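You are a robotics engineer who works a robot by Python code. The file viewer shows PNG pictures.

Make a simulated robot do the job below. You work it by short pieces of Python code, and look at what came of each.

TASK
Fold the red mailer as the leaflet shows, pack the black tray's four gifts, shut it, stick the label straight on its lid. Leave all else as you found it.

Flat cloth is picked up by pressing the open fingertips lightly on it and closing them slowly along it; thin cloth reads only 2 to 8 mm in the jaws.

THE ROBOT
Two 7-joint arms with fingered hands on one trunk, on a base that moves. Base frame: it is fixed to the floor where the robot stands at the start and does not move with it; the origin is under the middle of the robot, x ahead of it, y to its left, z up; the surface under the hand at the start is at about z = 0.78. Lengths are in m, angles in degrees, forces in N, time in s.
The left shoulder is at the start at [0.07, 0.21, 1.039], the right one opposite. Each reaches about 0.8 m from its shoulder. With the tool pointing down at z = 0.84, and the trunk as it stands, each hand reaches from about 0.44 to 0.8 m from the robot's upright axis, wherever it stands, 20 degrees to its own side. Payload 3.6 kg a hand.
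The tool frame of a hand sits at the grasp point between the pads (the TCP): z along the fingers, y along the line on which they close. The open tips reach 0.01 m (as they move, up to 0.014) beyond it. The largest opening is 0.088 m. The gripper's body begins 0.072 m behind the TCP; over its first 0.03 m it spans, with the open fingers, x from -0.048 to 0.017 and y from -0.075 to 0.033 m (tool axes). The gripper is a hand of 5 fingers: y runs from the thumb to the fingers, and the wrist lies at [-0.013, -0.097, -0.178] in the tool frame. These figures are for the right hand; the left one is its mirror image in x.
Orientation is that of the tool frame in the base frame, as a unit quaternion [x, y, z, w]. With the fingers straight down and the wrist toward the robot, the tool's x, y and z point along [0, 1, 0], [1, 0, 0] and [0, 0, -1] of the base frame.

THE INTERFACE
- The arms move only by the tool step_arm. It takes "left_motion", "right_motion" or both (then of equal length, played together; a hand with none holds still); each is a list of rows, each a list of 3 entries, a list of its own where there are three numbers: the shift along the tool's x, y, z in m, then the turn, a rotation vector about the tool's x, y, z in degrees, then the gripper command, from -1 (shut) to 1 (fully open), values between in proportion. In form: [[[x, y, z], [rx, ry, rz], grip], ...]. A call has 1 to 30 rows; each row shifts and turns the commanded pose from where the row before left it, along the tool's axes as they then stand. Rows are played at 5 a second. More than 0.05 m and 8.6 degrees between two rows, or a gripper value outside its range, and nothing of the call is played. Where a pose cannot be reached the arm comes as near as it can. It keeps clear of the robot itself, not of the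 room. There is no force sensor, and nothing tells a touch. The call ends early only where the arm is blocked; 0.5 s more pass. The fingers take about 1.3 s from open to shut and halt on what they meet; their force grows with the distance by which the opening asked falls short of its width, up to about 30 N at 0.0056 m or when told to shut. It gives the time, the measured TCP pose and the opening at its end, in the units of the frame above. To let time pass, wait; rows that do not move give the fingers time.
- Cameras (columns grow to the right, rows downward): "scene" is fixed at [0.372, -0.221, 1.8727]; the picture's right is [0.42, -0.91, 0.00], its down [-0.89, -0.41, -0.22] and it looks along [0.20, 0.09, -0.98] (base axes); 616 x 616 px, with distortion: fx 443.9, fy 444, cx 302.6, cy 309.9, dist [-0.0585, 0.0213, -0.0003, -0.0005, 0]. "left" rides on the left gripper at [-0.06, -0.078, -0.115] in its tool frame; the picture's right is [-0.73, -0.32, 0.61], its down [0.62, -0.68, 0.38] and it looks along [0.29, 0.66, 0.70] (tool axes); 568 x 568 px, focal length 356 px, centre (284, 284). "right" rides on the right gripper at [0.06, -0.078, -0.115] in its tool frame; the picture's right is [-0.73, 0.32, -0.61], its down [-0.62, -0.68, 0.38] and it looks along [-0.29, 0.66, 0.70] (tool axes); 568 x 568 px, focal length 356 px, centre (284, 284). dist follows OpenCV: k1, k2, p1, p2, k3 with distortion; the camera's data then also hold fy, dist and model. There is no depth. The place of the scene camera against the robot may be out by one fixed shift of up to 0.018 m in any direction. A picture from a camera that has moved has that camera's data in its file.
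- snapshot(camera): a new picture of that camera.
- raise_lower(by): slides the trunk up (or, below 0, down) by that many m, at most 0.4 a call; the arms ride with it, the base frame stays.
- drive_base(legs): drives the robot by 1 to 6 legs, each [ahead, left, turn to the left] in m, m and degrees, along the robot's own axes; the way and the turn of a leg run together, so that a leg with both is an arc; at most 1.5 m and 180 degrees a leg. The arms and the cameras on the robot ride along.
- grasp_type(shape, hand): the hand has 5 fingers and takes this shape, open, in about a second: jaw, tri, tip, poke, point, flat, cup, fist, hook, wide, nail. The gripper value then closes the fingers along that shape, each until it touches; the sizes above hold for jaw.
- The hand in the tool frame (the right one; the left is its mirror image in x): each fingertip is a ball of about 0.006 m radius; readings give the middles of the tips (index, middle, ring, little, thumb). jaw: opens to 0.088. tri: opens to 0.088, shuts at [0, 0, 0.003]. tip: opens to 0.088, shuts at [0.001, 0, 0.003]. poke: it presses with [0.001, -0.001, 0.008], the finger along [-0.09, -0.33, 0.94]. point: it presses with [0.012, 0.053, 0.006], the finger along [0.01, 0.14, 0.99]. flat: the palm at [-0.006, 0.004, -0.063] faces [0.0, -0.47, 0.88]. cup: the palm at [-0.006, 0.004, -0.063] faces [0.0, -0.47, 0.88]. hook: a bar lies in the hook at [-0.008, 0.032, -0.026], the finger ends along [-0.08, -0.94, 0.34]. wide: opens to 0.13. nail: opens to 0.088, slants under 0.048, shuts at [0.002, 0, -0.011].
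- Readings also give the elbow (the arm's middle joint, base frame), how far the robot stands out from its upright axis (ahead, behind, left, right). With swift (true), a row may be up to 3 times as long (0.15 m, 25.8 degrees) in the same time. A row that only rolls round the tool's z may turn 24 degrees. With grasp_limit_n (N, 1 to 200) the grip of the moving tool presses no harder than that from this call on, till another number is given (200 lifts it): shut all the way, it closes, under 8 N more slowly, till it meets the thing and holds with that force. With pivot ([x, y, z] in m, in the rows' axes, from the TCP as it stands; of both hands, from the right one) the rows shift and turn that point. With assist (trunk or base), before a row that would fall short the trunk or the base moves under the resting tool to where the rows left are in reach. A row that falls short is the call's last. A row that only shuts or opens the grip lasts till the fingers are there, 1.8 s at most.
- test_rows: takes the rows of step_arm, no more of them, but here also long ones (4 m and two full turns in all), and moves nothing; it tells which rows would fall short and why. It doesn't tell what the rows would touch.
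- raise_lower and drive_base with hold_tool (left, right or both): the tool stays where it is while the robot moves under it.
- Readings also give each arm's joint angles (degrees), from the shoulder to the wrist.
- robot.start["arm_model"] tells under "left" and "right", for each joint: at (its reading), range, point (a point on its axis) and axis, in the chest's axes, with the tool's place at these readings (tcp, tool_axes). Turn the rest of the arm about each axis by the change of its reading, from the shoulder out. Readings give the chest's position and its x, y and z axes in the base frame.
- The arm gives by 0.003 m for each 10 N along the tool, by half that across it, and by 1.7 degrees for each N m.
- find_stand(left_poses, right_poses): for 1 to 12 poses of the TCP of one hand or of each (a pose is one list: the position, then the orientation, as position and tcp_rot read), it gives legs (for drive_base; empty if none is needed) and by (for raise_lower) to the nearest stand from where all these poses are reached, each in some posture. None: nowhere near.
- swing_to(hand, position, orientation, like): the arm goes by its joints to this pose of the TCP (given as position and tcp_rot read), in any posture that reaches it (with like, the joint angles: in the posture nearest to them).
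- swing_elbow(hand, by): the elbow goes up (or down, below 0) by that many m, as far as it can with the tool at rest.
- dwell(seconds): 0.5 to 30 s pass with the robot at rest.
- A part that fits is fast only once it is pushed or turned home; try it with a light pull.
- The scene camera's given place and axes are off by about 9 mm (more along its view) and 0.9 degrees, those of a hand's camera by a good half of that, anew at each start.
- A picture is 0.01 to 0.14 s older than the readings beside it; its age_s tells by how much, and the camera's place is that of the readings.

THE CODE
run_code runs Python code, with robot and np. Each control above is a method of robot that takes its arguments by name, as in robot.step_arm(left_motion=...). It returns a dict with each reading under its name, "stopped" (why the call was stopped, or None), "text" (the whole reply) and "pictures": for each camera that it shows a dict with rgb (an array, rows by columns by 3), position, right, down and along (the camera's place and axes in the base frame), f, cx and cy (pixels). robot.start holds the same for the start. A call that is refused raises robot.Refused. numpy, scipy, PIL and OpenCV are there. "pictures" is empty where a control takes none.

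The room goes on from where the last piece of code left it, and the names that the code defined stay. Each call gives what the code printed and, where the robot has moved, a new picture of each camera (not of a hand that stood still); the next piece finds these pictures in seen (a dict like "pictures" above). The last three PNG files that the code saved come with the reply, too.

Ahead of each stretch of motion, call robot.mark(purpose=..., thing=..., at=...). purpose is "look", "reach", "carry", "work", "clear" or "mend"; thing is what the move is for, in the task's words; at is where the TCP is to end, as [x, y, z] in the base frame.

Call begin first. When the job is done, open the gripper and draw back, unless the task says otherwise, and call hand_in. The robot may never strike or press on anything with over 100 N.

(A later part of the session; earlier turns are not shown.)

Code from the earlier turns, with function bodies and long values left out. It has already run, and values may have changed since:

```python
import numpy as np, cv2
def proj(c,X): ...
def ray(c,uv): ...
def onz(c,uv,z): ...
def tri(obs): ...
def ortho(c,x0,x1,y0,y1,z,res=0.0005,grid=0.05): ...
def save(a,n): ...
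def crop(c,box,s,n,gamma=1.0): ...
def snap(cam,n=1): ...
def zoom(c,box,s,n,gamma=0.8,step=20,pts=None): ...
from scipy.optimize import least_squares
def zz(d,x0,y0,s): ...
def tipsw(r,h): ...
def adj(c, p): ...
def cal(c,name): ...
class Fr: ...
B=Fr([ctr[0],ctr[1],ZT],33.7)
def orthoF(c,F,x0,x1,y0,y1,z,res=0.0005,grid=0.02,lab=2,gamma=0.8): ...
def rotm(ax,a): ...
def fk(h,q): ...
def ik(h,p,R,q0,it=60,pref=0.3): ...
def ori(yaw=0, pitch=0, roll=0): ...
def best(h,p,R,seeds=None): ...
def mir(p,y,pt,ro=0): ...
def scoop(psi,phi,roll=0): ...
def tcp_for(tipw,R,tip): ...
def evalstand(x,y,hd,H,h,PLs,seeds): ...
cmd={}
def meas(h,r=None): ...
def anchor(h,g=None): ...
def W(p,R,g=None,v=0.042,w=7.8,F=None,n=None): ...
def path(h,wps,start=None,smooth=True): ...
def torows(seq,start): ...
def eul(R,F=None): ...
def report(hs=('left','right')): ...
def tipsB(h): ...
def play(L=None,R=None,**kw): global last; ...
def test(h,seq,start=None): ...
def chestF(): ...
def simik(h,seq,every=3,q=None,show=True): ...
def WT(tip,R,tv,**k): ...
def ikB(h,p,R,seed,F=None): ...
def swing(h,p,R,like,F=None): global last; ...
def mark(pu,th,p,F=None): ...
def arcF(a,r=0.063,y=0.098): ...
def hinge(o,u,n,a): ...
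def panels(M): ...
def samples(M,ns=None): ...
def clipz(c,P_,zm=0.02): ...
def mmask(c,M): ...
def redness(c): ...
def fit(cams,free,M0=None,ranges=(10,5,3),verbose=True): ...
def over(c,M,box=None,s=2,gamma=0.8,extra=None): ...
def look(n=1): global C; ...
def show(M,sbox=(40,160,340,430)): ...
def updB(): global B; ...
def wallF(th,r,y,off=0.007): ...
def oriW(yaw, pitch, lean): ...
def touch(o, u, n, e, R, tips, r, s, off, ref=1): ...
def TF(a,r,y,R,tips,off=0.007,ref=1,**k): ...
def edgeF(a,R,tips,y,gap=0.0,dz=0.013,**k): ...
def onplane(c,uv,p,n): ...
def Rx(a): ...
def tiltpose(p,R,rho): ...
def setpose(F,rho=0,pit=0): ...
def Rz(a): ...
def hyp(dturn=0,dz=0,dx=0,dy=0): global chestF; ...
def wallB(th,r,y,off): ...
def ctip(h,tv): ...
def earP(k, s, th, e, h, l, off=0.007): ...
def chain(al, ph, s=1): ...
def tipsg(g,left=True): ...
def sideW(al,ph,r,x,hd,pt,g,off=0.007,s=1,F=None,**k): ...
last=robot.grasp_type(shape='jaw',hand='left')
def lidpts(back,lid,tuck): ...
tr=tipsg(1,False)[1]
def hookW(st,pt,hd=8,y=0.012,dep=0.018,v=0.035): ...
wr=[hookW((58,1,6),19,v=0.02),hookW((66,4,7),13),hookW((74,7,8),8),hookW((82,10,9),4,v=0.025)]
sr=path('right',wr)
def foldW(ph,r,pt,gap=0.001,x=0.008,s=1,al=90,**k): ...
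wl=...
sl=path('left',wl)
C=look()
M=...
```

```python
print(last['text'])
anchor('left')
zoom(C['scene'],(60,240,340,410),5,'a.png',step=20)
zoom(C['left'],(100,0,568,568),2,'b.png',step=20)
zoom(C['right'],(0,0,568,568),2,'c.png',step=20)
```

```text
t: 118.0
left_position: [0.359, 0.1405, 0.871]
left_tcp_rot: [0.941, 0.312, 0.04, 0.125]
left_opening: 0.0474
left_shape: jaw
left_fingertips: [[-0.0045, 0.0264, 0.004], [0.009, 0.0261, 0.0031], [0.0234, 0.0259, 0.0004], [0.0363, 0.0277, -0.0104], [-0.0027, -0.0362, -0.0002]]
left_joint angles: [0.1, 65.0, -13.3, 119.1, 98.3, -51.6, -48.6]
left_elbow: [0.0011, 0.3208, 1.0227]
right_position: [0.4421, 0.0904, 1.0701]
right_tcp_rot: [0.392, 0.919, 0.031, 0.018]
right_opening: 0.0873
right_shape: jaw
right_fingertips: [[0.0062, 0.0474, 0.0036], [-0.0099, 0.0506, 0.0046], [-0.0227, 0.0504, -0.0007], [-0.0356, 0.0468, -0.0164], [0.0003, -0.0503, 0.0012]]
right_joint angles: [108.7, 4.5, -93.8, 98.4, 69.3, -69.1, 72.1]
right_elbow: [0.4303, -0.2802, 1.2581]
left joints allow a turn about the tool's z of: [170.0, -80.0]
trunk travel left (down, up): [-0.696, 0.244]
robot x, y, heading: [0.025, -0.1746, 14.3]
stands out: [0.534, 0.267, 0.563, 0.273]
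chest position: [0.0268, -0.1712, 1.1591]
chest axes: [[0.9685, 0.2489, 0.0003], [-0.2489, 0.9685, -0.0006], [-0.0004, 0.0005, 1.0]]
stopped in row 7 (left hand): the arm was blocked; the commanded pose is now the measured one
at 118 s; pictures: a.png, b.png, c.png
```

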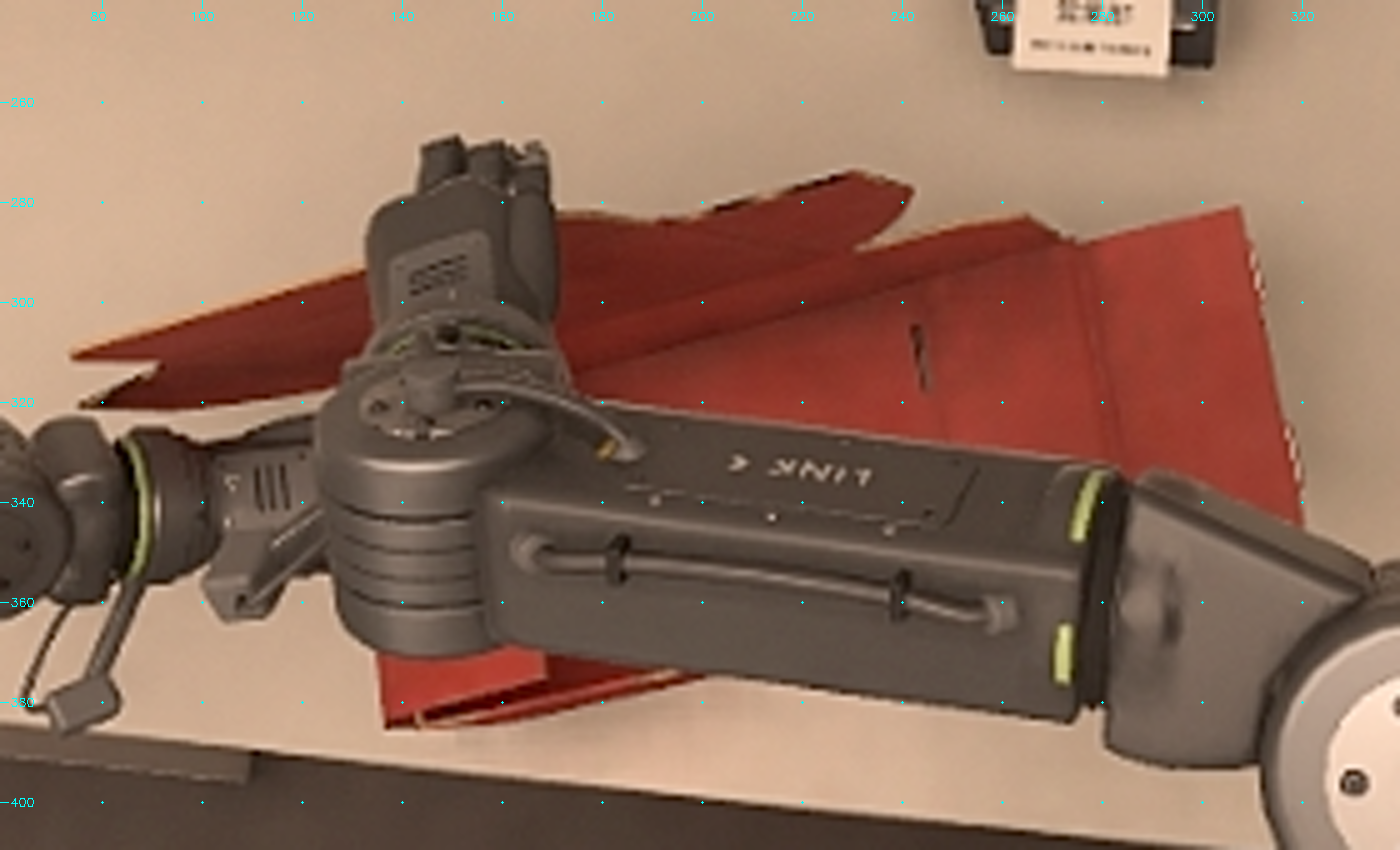

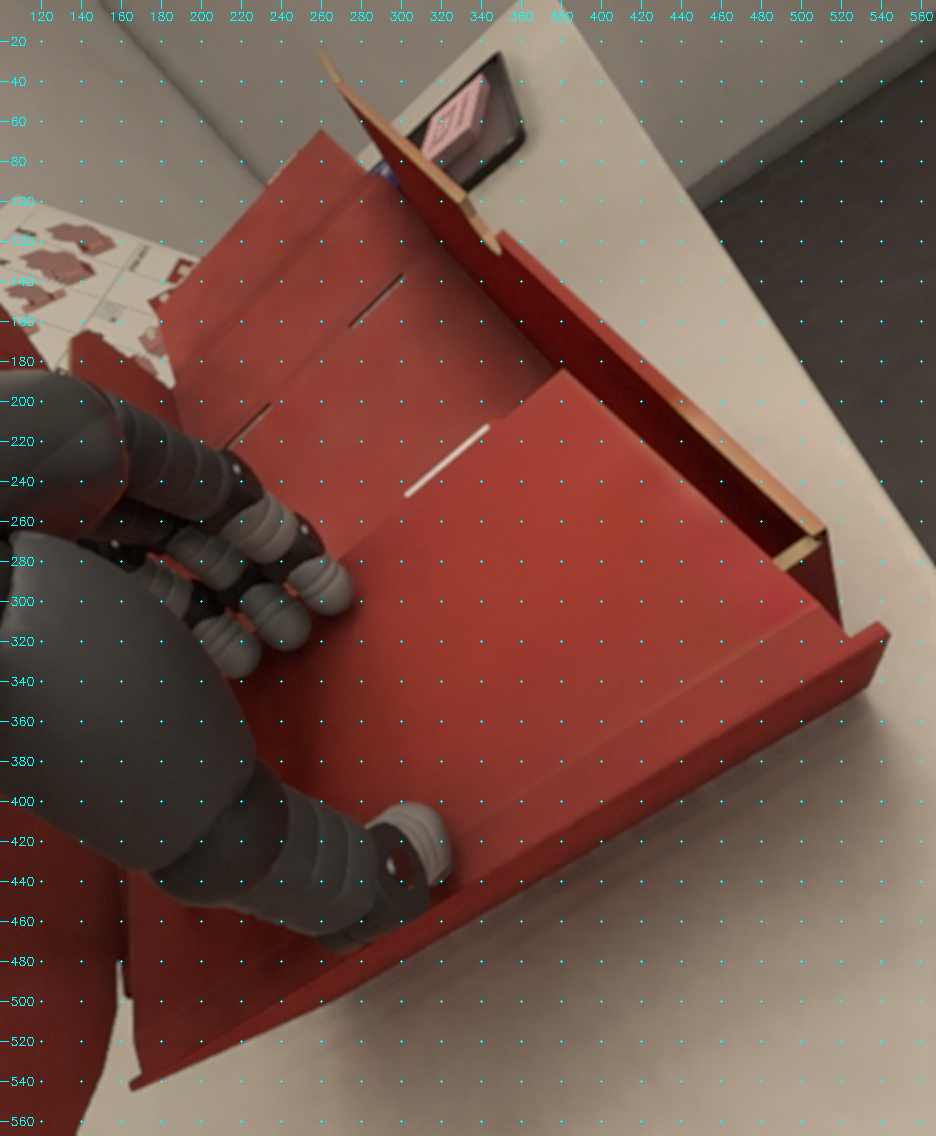

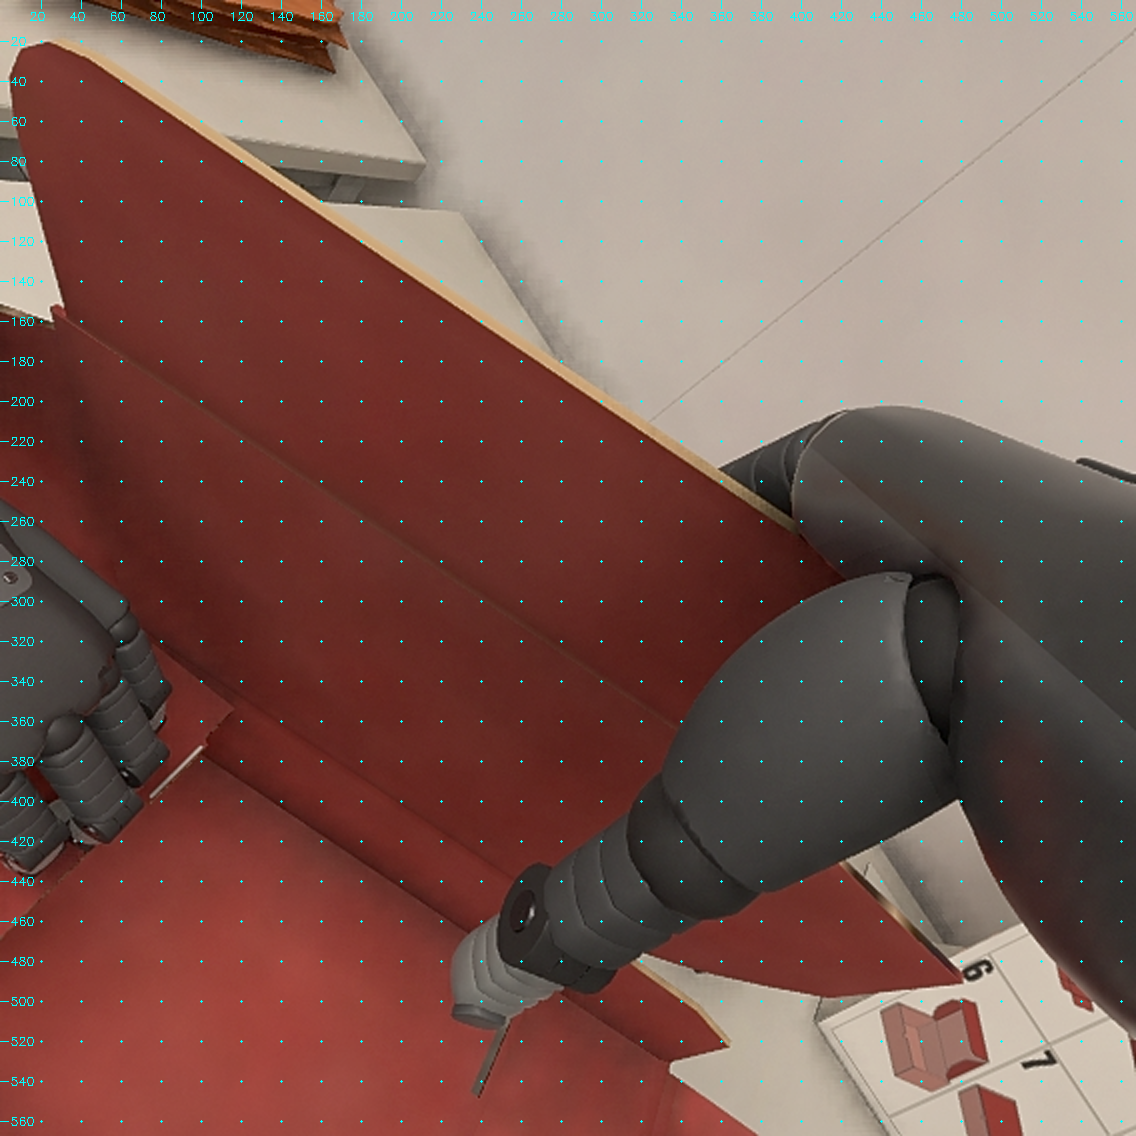

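```python
def pfit(obs,free,M0=None,cams=None,pw=0.02):
    Mf=dict(M0 or M);cams=cams or C;v0=np.array([Mf[k] for k in free],float)
    def rs(v):
        Mt=dict(Mf);Mt.update(zip(free,v));P=panels(Mt)
        return np.concatenate([(proj(cams[c],P[n][i])-uv)*(1 if c=='scene' else 0.35) for c,n,i,uv in obs]+[(v-v0)*pw])
    s=least_squares(rs,v0,loss='soft_l1',f_scale=1.0);Mf.update(zip(free,s.x))
    print({k:round(float(Mf[k]),1) for k in free});print([(o[1],o[2],r.round(1).tolist()) for o,r in zip(obs,s.fun[:2*len(obs)].reshape(-1,2))])
    return Mf
obs=[('left','front',7,(512,265)),('left','front',6,(351,115)),('left','front',2,(331,98)),('left','sL',1,(542,313)),('left','sL',0,(533,342)),('left','iL',1,(381,185)),('left','sL',2,(165,543)),('left','iR',1,(260,64)),
('right','lid',2,(27,153)),('right','iL',2,(116,354)),('right','dR',6,(480,490)),('right','dR',5,(413,498)),('right','base',1,(334,531)),
('scene','iR',2,(307.5,281)),('scene','sL',1,(136.7,384.6)),('scene','iL',1,(169,374.5)),('scene','dL',6,(75,321)),('scene','dR',6,(230,273.8)),('scene','dR',5,(242.5,277.5))]
M.update(x=-25,y=-38,yaw=2,roll=-15,z=30,sL=90,iL=90,front=85,back=88,lid=3,dL=4,dR=0,tuck=5,sR=-5)
M=pfit(obs,['x','y','z','yaw','roll','pitch','sL','iL','front','back','lid','dL','dR','sR']);show(M)
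P=panels(M)
for n in ('base','sL','iL','front'): print(n,(np.array([B.l(p) for p in P[n]])*1000).round().tolist())
```

```text
{'x': -26.7, 'y': -43.0, 'z': 36.8, 'yaw': 1.7, 'roll': -16.2, 'pitch': -0.7, 'sL': 79.8, 'iL': 106.3, 'front': 86.7, 'back': 91.7, 'lid': 5.1, 'dL': 0.1, 'dR': -4.2, 'sR': 1.2}
[('front', 7, [-0.4, -0.4]), ('front', 6, [-0.5, -0.4]), ('front', 2, [0.8, 0.2]), ('sL', 1, [-1.0, 0.2]), ('sL', 0, [-1.7, -0.0]), ('iL', 1, [1.1, 0.1]), ('sL', 2, [0.2, -1.3]), ('iR', 1, [0.3, -0.5]), ('lid', 2, [-0.2, -0.6]), ('iL', 2, [-1.1, -1.5]), ('dR', 6, [-0.3, -0.7]), ('dR', 5, [-0.2, -0.7]), ('base', 1, [-22.7, -15.3]), ('iR', 2, [0.2, 0.2]), ('sL', 1, [0.2, 1.3]), ('iL', 1, [-1.9, 1.9]), ('dL', 6, [0.3, -0.0]), ('dR', 6, [0.8, 1.0]), ('dR', 5, [-0.3, 0.7])]
base [[-84.0, -126.0, 71.0], [80.0, -126.0, 73.0], [80.0, 116.0, 3.0], [-84.0, 116.0, 1.0]]
sL [[-84.0, 116.0, 1.0], [-84.0, 150.0, 70.0], [80.0, 150.0, 72.0], [80.0, 116.0, 3.0]]
iL [[-80.0, 147.0, 77.0], [-78.0, 74.0, 90.0], [73.0, 74.0, 91.0], [76.0, 147.0, 78.0]]
front [[-84.0, -123.0, 71.0], [-90.0, -102.0, 143.0], [-89.0, 7.0, 112.0], [-89.0, 8.0, 104.0], [-89.0, 13.0, 100.0], [-89.0, 21.0, 101.0], [-89.0, 26.0, 106.0], [-89.0, 134.0, 75.0], [-84.0, 113.0, 2.0]]
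at 118 s; pictures: a.png, b.png
```

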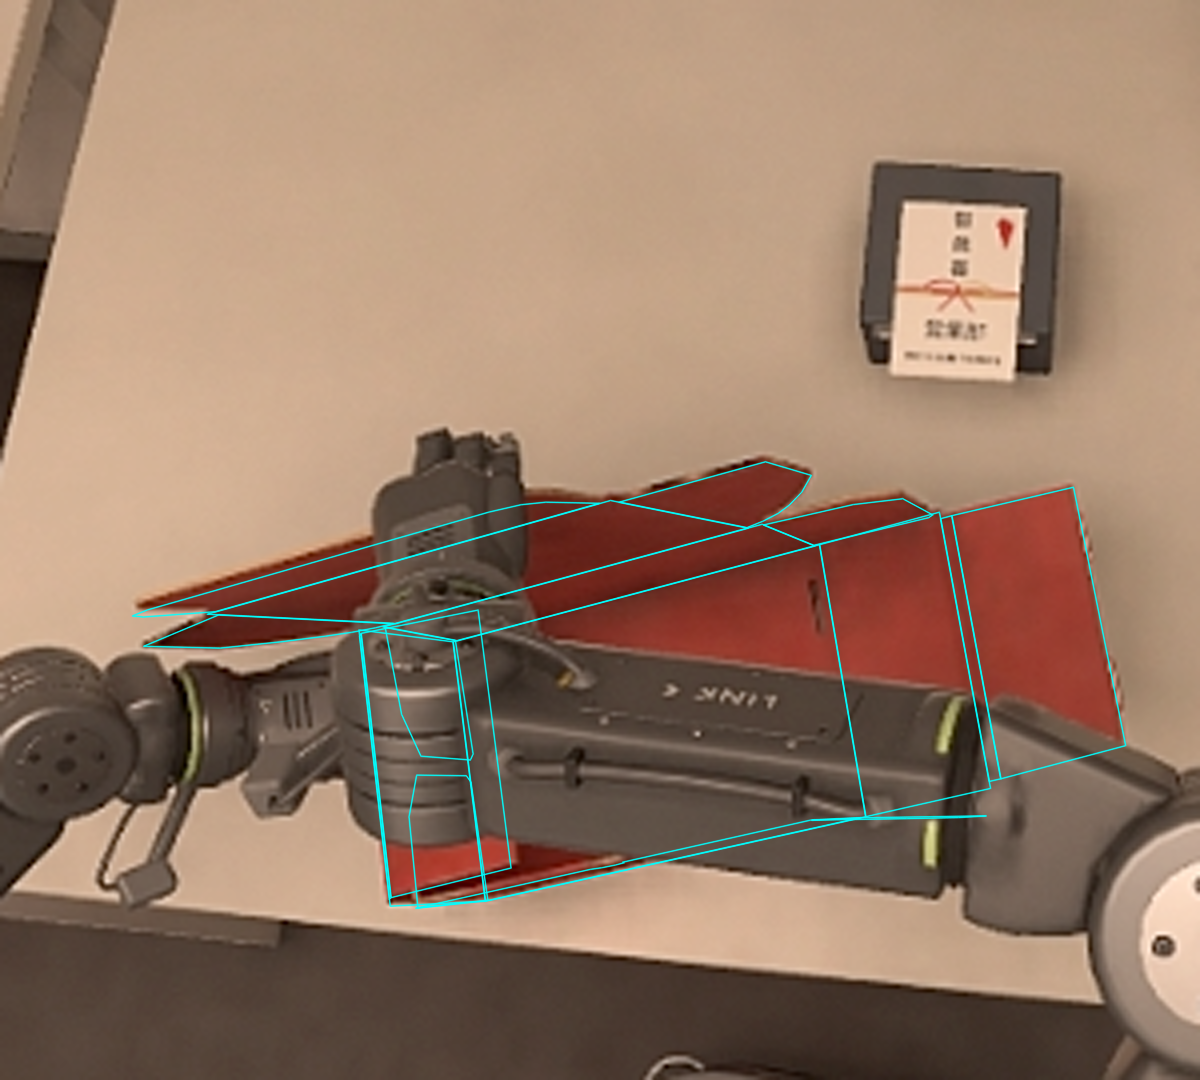

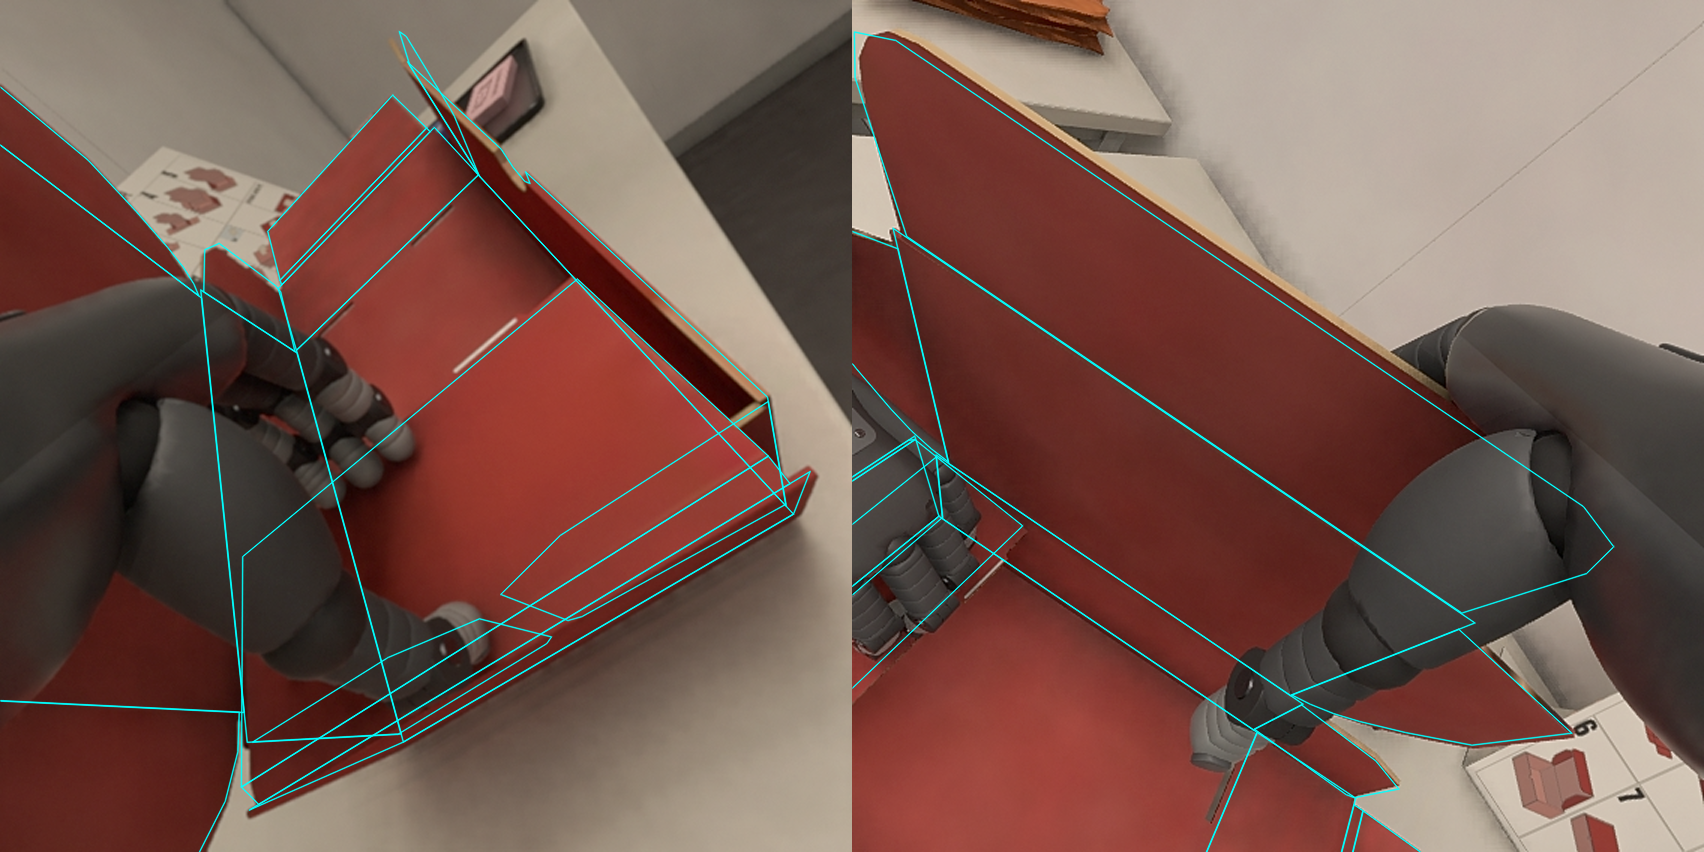

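```python
a=over(C['left'],None,(440,220,568,360),8,gamma=0.6)
for e,col in ((90,(0,255,255)),(100,(0,255,0)),(110,(255,255,0))):
    Mt=dict(M);Mt['eFL']=e;P=panels(Mt)['eFL'];uv=proj(C['left'],np.array([P[5],P[5]+(P[4]-P[5])*0.35]))
    uv=(uv-uv[0]+[509,268]-[440,220]+0.5)*8
    cv2.line(a,tuple(uv[0].astype(int)),tuple(uv[1].astype(int)),col,1,cv2.LINE_AA)
save(a,'a.png')
```

```text
at 118 s; pictures: a.png
```

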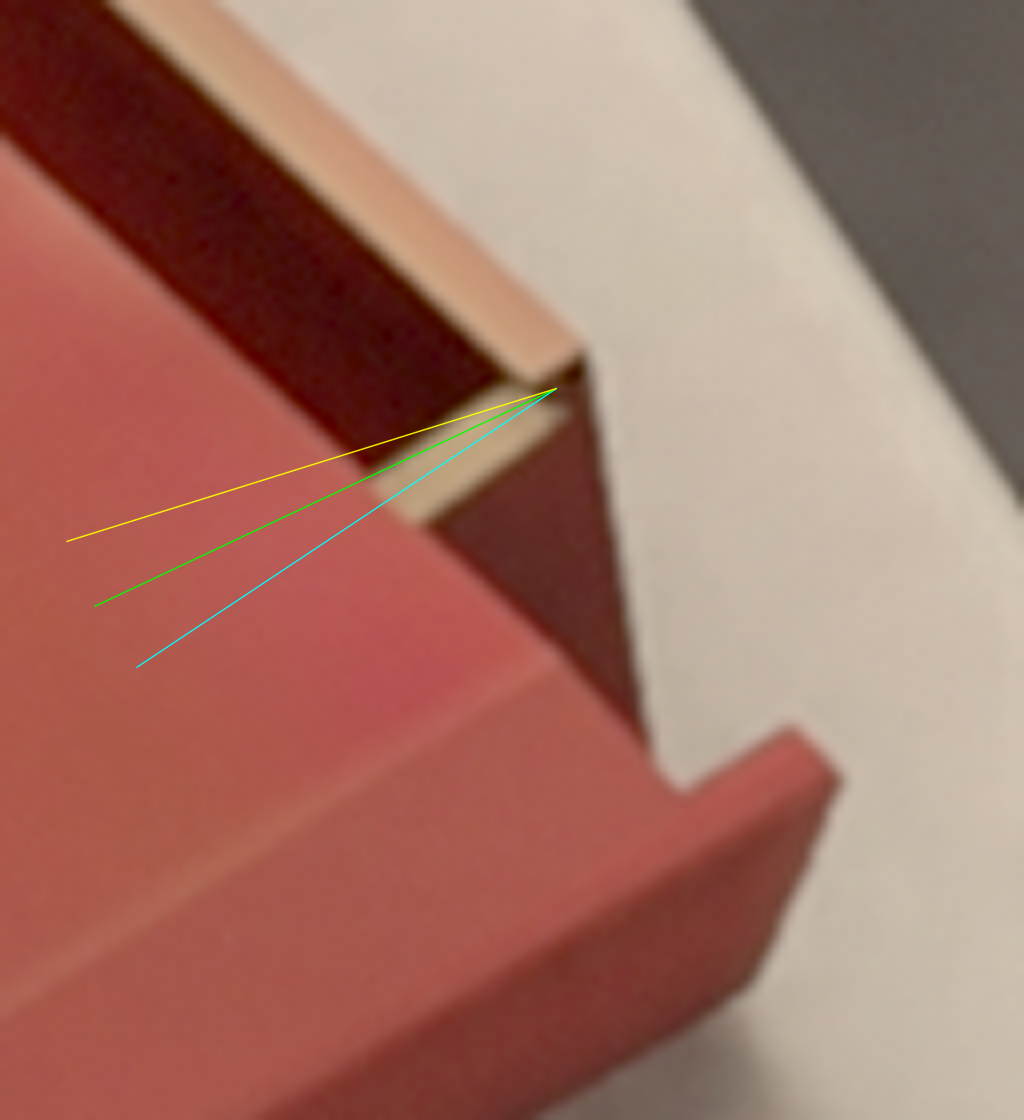

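```python
cmd['left'][2]=0.08
def FW(tip,pt,g,hd=-90,**k): return WT(tip,ori(hd,pt),tipsg(g)[1],g=g,**k)
wl=[FW((0.007,0.079,0.0895),7,0.08,n=2),FW((0.007,0.073,0.087),-2,0.1,n=2),FW((0.007,0.072,0.088),-2,0.9,n=3)]
sl=path('left',wl)
for p,R,g in sl: print(round(g,2),(np.array([B.l(p+R@t) for t in tipsg(g)[[1,4]]])*1000).round().tolist())
mark('mend','red mailer: let the tipped box settle flat',B.l(wl[-1]['p']))
play(L=sl)
print(tipsB('left'))
C=look();M.update(roll=0,z=0,pitch=0,y=-48,sL=80,iL=100,sR=0,front=82,back=89)
M=fit({'scene':C['scene'],'left':C['left'],'right':C['right']},['x','y','yaw','sL','front','back','lid','dL','tuck'],ranges=(8,5,3));show(M)
```

```text
0.08 [[7.0, 80.0, 91.0], [-2.0, 139.0, 81.0]]
0.08 [[7.0, 79.0, 90.0], [-2.0, 139.0, 83.0]]
0.09 [[7.0, 76.0, 88.0], [-2.0, 136.0, 87.0]]
0.1 [[7.0, 73.0, 87.0], [-2.0, 134.0, 90.0]]
0.37 [[7.0, 69.0, 87.0], [-2.0, 141.0, 91.0]]
0.63 [[7.0, 69.0, 88.0], [-2.0, 153.0, 92.0]]
0.9 [[7.0, 72.0, 88.0], [-2.0, 168.0, 93.0]]
t 121.0 rows 7
left tcp [ -2.2 118.9  88.6] ypr [-90.1  -0.9   0.2] err [-0.2 -0.8 -4.1] aerr [-1.1 -0.2 -0.1] open 0.0809 q [ 15  65 -24 122  84 -65 -32]
[[ -6.8  73.7  84.7]
 [  6.2  69.1  84.4]
 [ 20.7  70.3  87.6]
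 [ 34.2  72.1 103.4]
 [ -2.9 167.2  87.9]]
{'x': -30.0, 'y': -58.0, 'yaw': -0.5, 'sL': 81.6, 'front': 83.1, 'back': 91.4, 'lid': -0.2, 'dL': 1.7, 'tuck': 2.5} n [266, 229, 121] mad 0.6
at 121 s; pictures: scene, left, a.png, b.png
```

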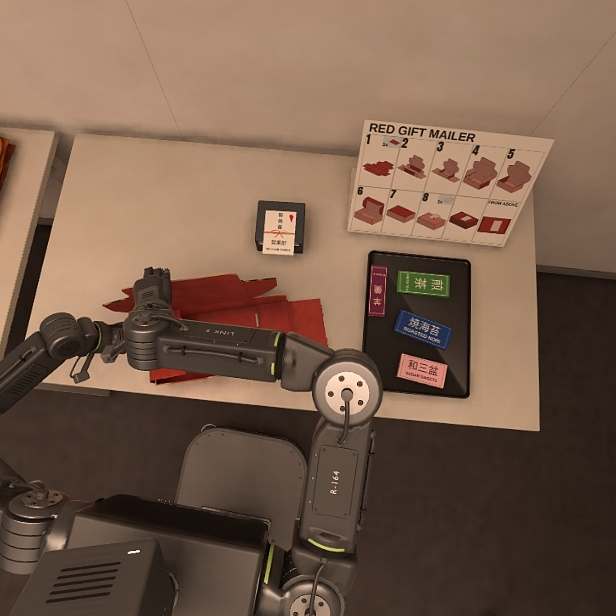

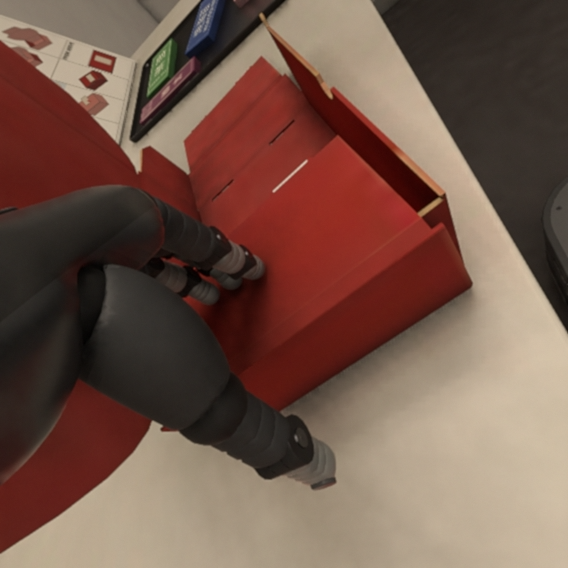

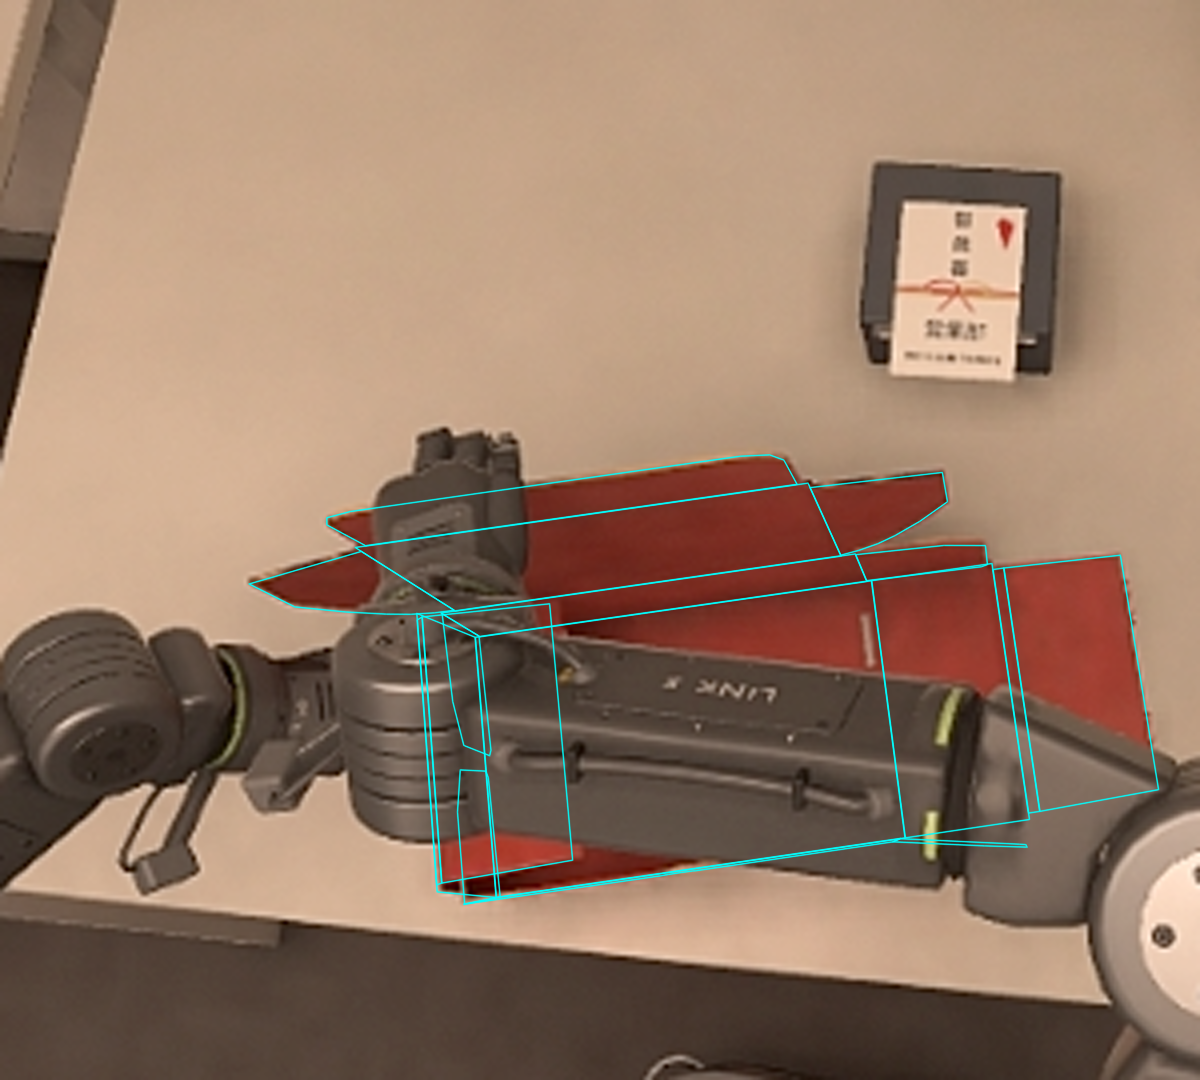

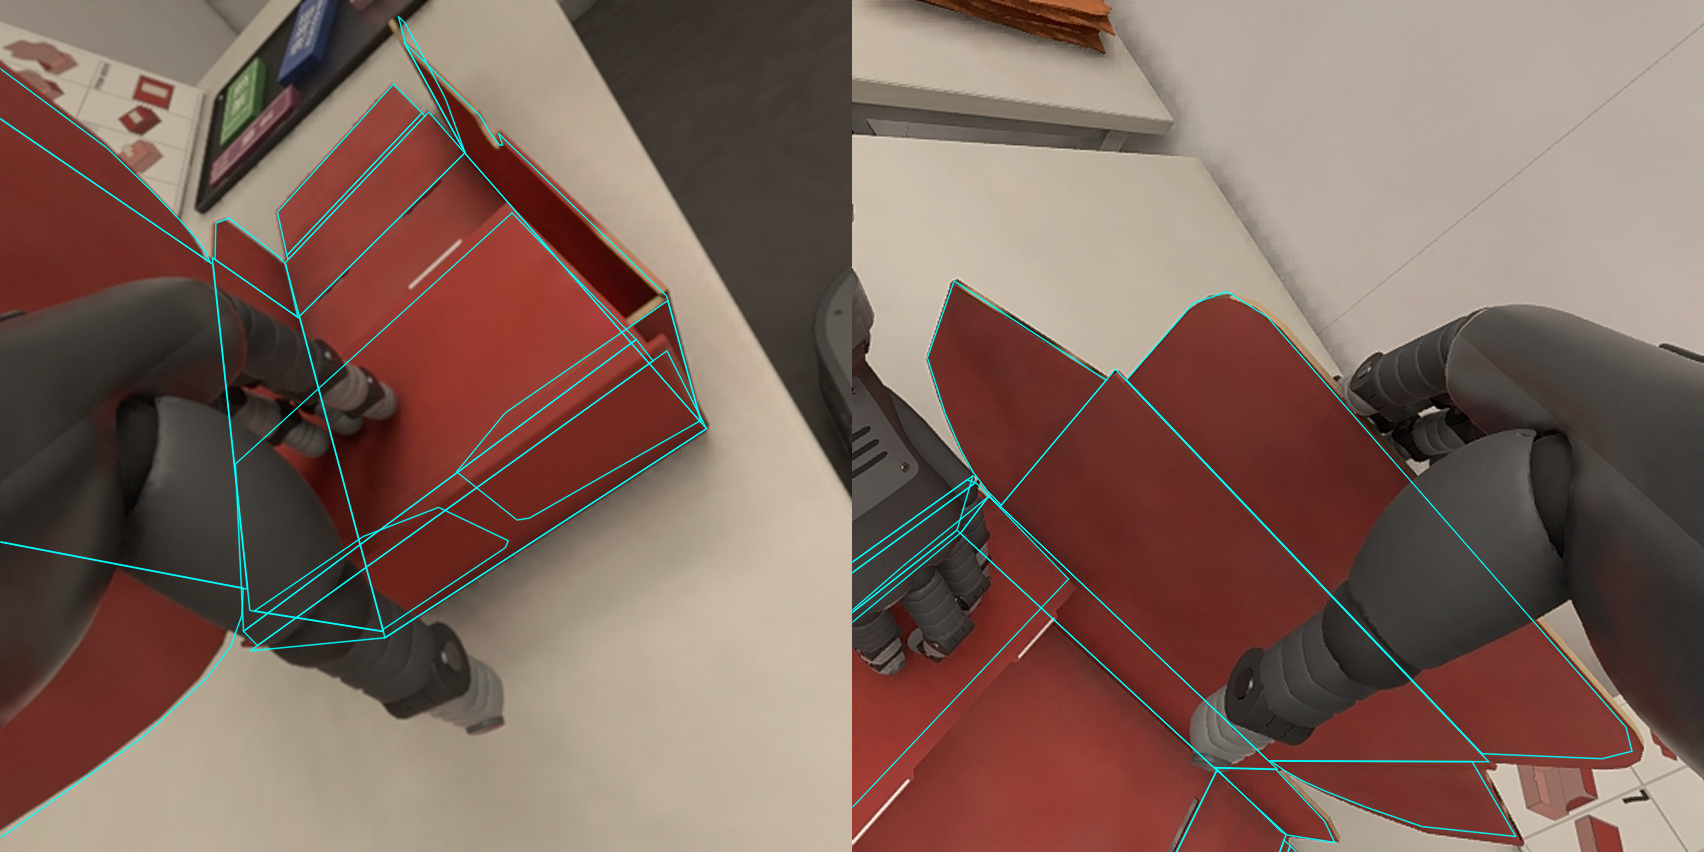

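```python
updB()
anchor('left');cmd['left'][2]=0.9;cmd['left'][0]=cmd['left'][0]-[0,0,0.0015]
t0=ctip('left',tipsg(0.9)[1]);print(t0,tipsB('left'),tipsB('right'))
sl=path('left',[FW(t0,10,0.9,n=4),FW(t0+[0,0,0.0005],27,0.55,n=6)])
pR=B.l(cmd['right'][0]);RR=B.R.T@cmd['right'][1]
Rr=ori(26,2)
wr=[W(pR+[0.002,0,0.034],RR,v=0.02),W(pR+[-0.05,-0.02,0.036],ori(12,4),g=0.6,v=0.035),W((-0.018,-0.025,0.2),ori(20,3),g=0.1,v=0.047),W((-0.007,-0.032,0.09),Rr,g=-0.1,v=0.047),W((-0.007,-0.032,0.02),Rr,v=0.035),W((-0.007,-0.032,0.003),Rr,v=0.009)]
sr=path('right',wr);simik('right',sr,every=3)
for p,R,g in sl[::2]: print(round(g,2),(np.array([B.l(p+R@t) for t in tipsg(g)[[1,4]]])*1000).round().tolist())
```

```text
[0.0088 0.0913 0.0834] [[ -4.8  93.4  84.7]
 [  8.4  89.3  84.4]
 [ 22.8  91.1  87.6]
 [ 36.2  93.4 103.4]
 [ -4.9 186.9  87.9]] [[ 85.4  59.2 284.4]
 [ 91.6  44.  283.6]
 [ 93.4  31.4 289. ]
 [ 91.2  17.9 304.4]
 [ -9.5  35.3 280.2]]
0 [114.   5. -96.  97.  75. -66.  71.] e0.0 a0.0 m14 elb [-186. -261.  499.] wr [-65.   5. 479.]
3 [123.  12. -99. 111.  79. -62.  77.] e0.0 a0.0 m18 elb [-220. -286.  541.] wr [-116.  -17.  493.]
6 [ 110.   20. -107.  119.   61.  -56.   76.] e0.0 a0.0 m24 elb [-210. -335.  470.] wr [-116.  -70.  388.]
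9 [  90.   21. -110.  112.   44.  -50.   68.] e0.0 a0.0 m30 elb [-200. -344.  367.] wr [-95. -88. 273.]
12 [  74.   20. -107.  104.   33.  -49.   63.] e0.0 a0.0 m32 elb [-211. -338.  288.] wr [-94. -89. 191.]
14 [  70.   21. -104.  103.   31.  -49.   60.] e0.0 a0.0 m31 elb [-219. -337.  268.] wr [-94. -89. 177.]
min margin 14.7 bad 0
0.9 [[9.0, 92.0, 83.0], [-3.0, 187.0, 82.0]]
0.9 [[9.0, 91.0, 83.0], [-1.0, 186.0, 73.0]]
0.84 [[9.0, 92.0, 84.0], [0.0, 183.0, 65.0]]
0.73 [[9.0, 93.0, 84.0], [0.0, 177.0, 57.0]]
0.61 [[9.0, 92.0, 84.0], [0.0, 168.0, 51.0]]
at 121 s; pictures: none, as the robot has not moved
```

```python
sl=path('left',[FW(t0,8,0.9,n=5),FW(t0+[0,0,0.0005],22,0.5,n=9),FW(t0+[0,0,0.0005],22,0.5,n=2)])
sl+=path('left',[FW((0.008,0.070,0.085),22,0.27,n=5)],start=sl[-1])
for p,R,g in sl[14:]: print(round(g,2),(np.array([B.l(p+R@t) for t in tipsg(g)[[1,4]]])*1000).round().tolist())
mark('mend','red mailer: hold the base, square the left outer wall',(-0.007,-0.032,0.003))
play(L=sl,R=sr)
print(tipsB('left'))
C=look();M.update(sL=90,iL=90,front=84,back=85)
M=fit({'scene':C['scene'],'left':C['left'],'right':C['right']},['x','y','yaw','sL','front','back','lid','dL','tuck'],ranges=(8,5,3));show(M)
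```

```text
0.5 [[9.0, 91.0, 84.0], [-0.0, 164.0, 56.0]]
0.5 [[9.0, 91.0, 84.0], [-0.0, 164.0, 56.0]]
0.45 [[9.0, 87.0, 84.0], [-0.0, 158.0, 57.0]]
0.41 [[8.0, 83.0, 84.0], [-1.0, 152.0, 58.0]]
0.36 [[8.0, 79.0, 85.0], [-1.0, 146.0, 59.0]]
0.32 [[8.0, 74.0, 85.0], [-1.0, 140.0, 60.0]]
0.27 [[8.0, 70.0, 85.0], [-1.0, 134.0, 61.0]]
t 126.8 rows 21
left tcp [ -0.7 105.8  75.2] ypr [-90.3  21.6  -0.2] err [0.3 3.2 0.1] aerr [ 0.4  0.2 -0.3] open 0.0471 q [  2  59 -16 114 103 -52 -58]
right tcp [ -7.3 -24.9  10.2] ypr [26.2  1.1  0.1] err [-0.3  7.1  7.2] aerr [-0.4  0.9  0.2] open 0.0404 q [  82   16 -117  103   34  -44   73]
[[ -5.7  80.   82.6]
 [  8.   77.3  83.2]
 [ 22.7  77.4  86.6]
 [ 35.2  80.8  96.1]
 [ -0.7 133.3  60.6]]
{'x': -27.8, 'y': -55.1, 'yaw': -1.6, 'sL': 91.0, 'front': 83.2, 'back': 85.3, 'lid': -2.0, 'dL': -0.6, 'tuck': 1.1} n [354, 201, 33] mad 0.45
at 127 s; pictures: scene, right, left, a.png, b.png
```

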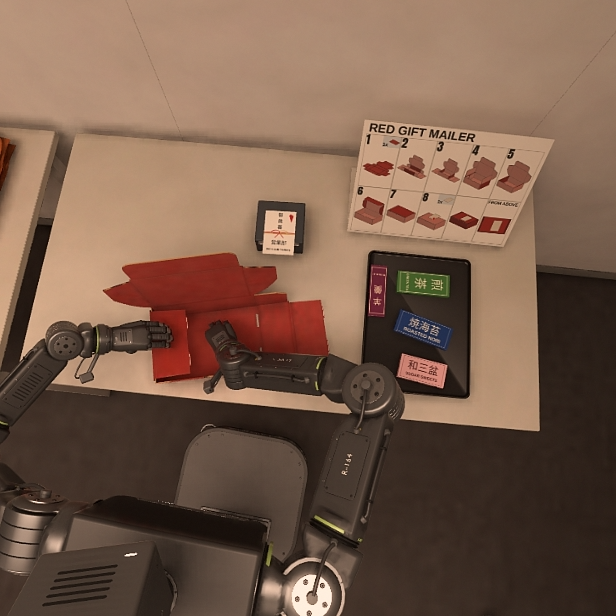

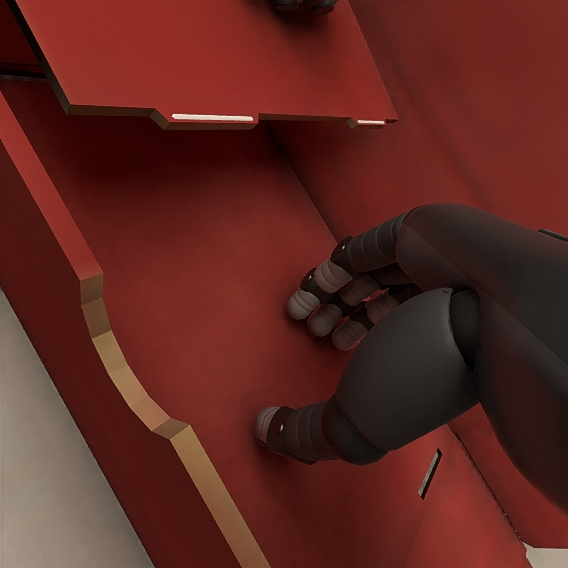

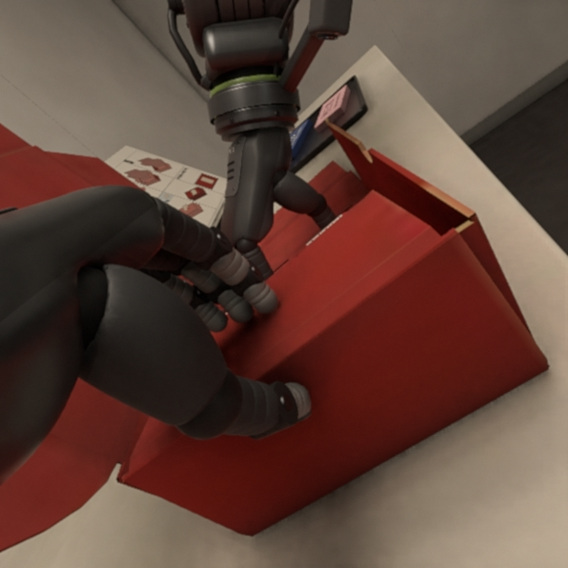

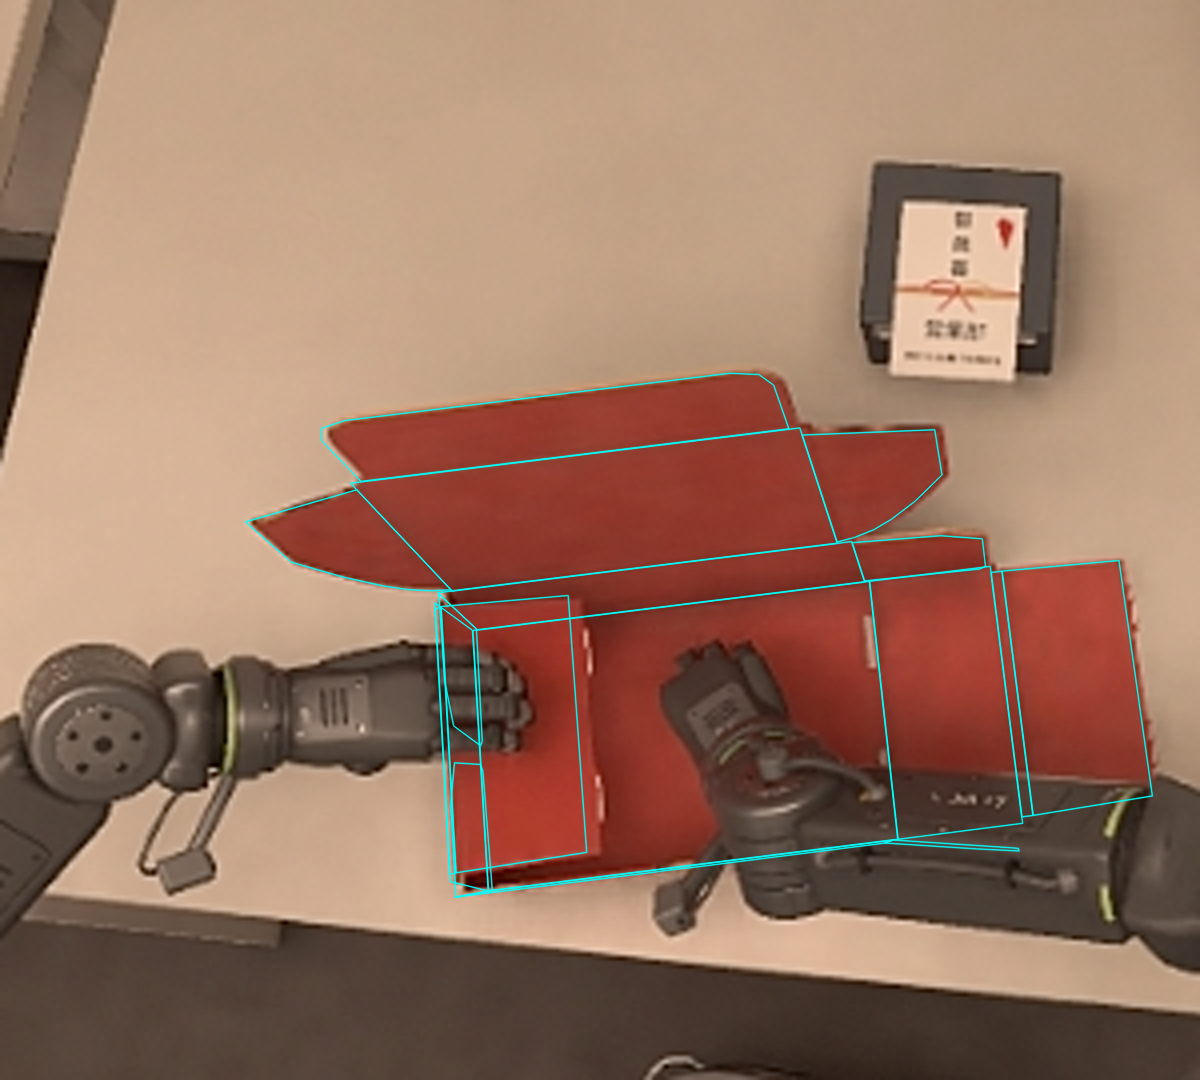

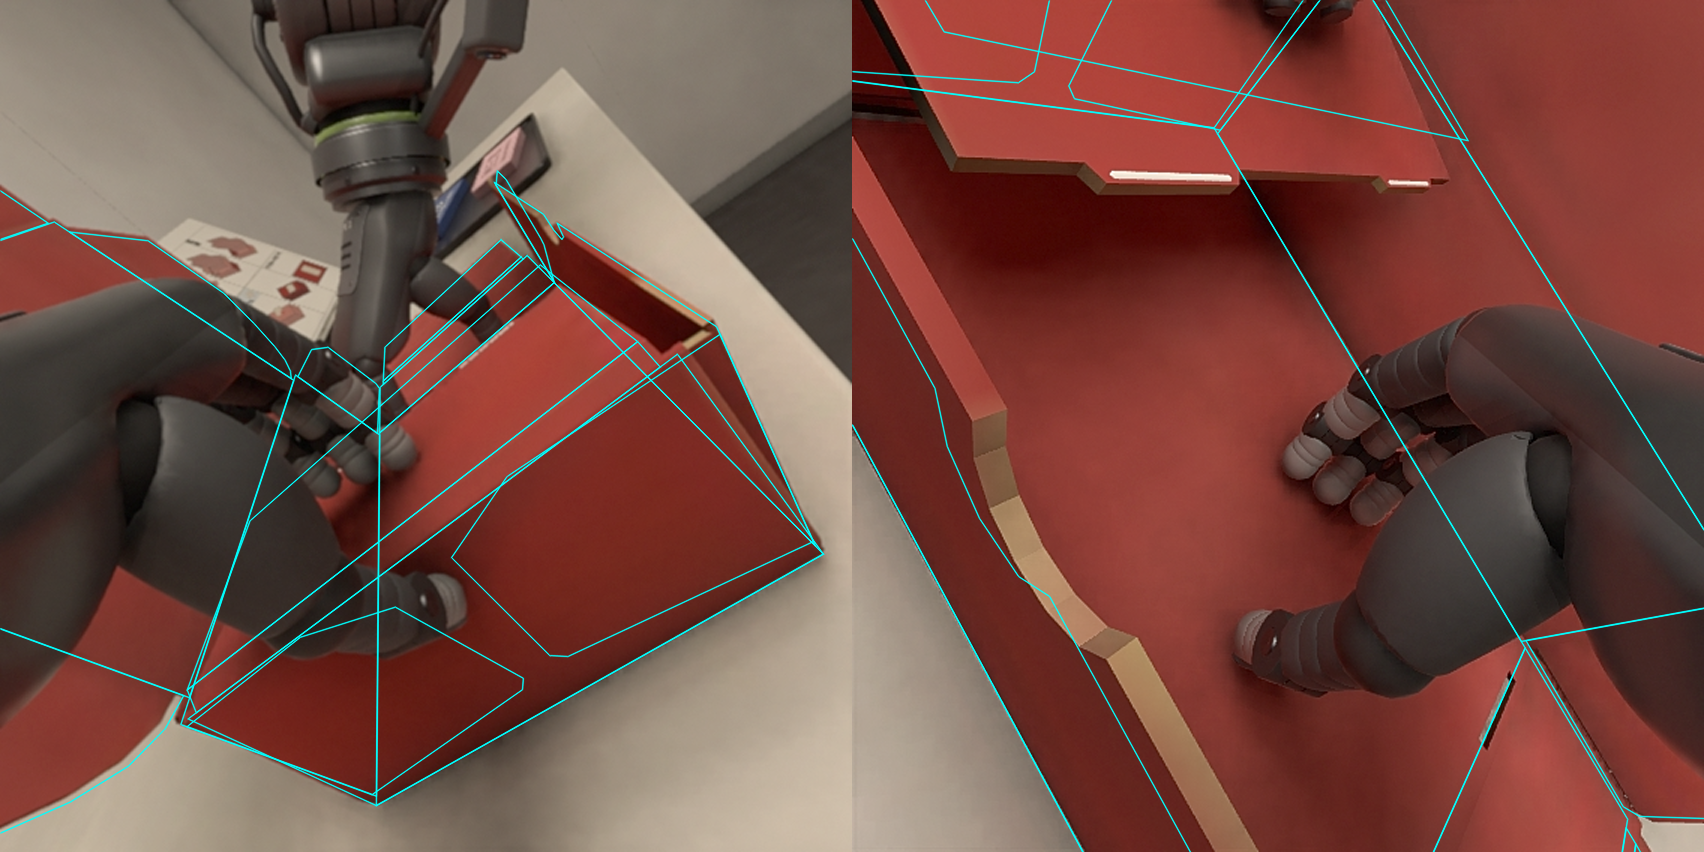

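```python
updB()
thy=ctip('left',tipsg(0.27)[4])[1];print(thy)
def innerW(be,r,pt,thy,x=0.006,s=1,**k):
    b=np.radians(be);tip=np.array([x,s*(0.119-r*np.cos(b)-0.007*np.sin(b)),0.078-r*np.sin(b)+0.007*np.cos(b)])
    R=ori(-90*s,pt)
    for g in np.linspace(1,-1,401):
        t=tipsg(g,s>0);th=tip+R@(t[4]-t[1])
        if s*th[1]<=thy: break
    return WT(tip,R,t[1],g=g,**k)
wl=[innerW(22,0.049,16,thy+0.001,n=3)]
sl=path('left',wl)
for p,R,g in sl: print(round(g,2),(np.array([B.l(p+R@t) for t in tipsg(g)[[1,4]]])*1000).round().tolist())
mark('work','red mailer: fold the left inner wall over the ears',B.l(wl[-1]['p']))
play(L=sl)
print(tipsB('left'))
C=look();save(np.hstack([over(C['left'],None,None,1.5,0.7),over(C['right'],None,None,1.5,0.7)]),'b.png')
```

```text
0.13077152365280512
0.23 [[5.0, 68.0, 79.0], [-5.0, 131.0, 57.0]]
0.19 [[5.0, 70.0, 72.0], [-4.0, 131.0, 54.0]]
0.15 [[6.0, 71.0, 66.0], [-3.0, 132.0, 50.0]]
t 128.3 rows 3
left tcp [ -3.7 102.3  62.2] ypr [-90.   15.8  -0.2] err [-0.7  0.5  1.8] aerr [ 0.2  0.2 -0. ] open 0.0541 q [  7  58 -21 114  97 -55 -53]
[[ -8.5  68.4  67.8]
 [  5.2  70.7  68.2]
 [ 19.9  69.9  70.8]
 [ 31.5  72.4  81.4]
 [ -3.7 133.7  49.7]]
at 128 s; pictures: scene, left, b.png
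```

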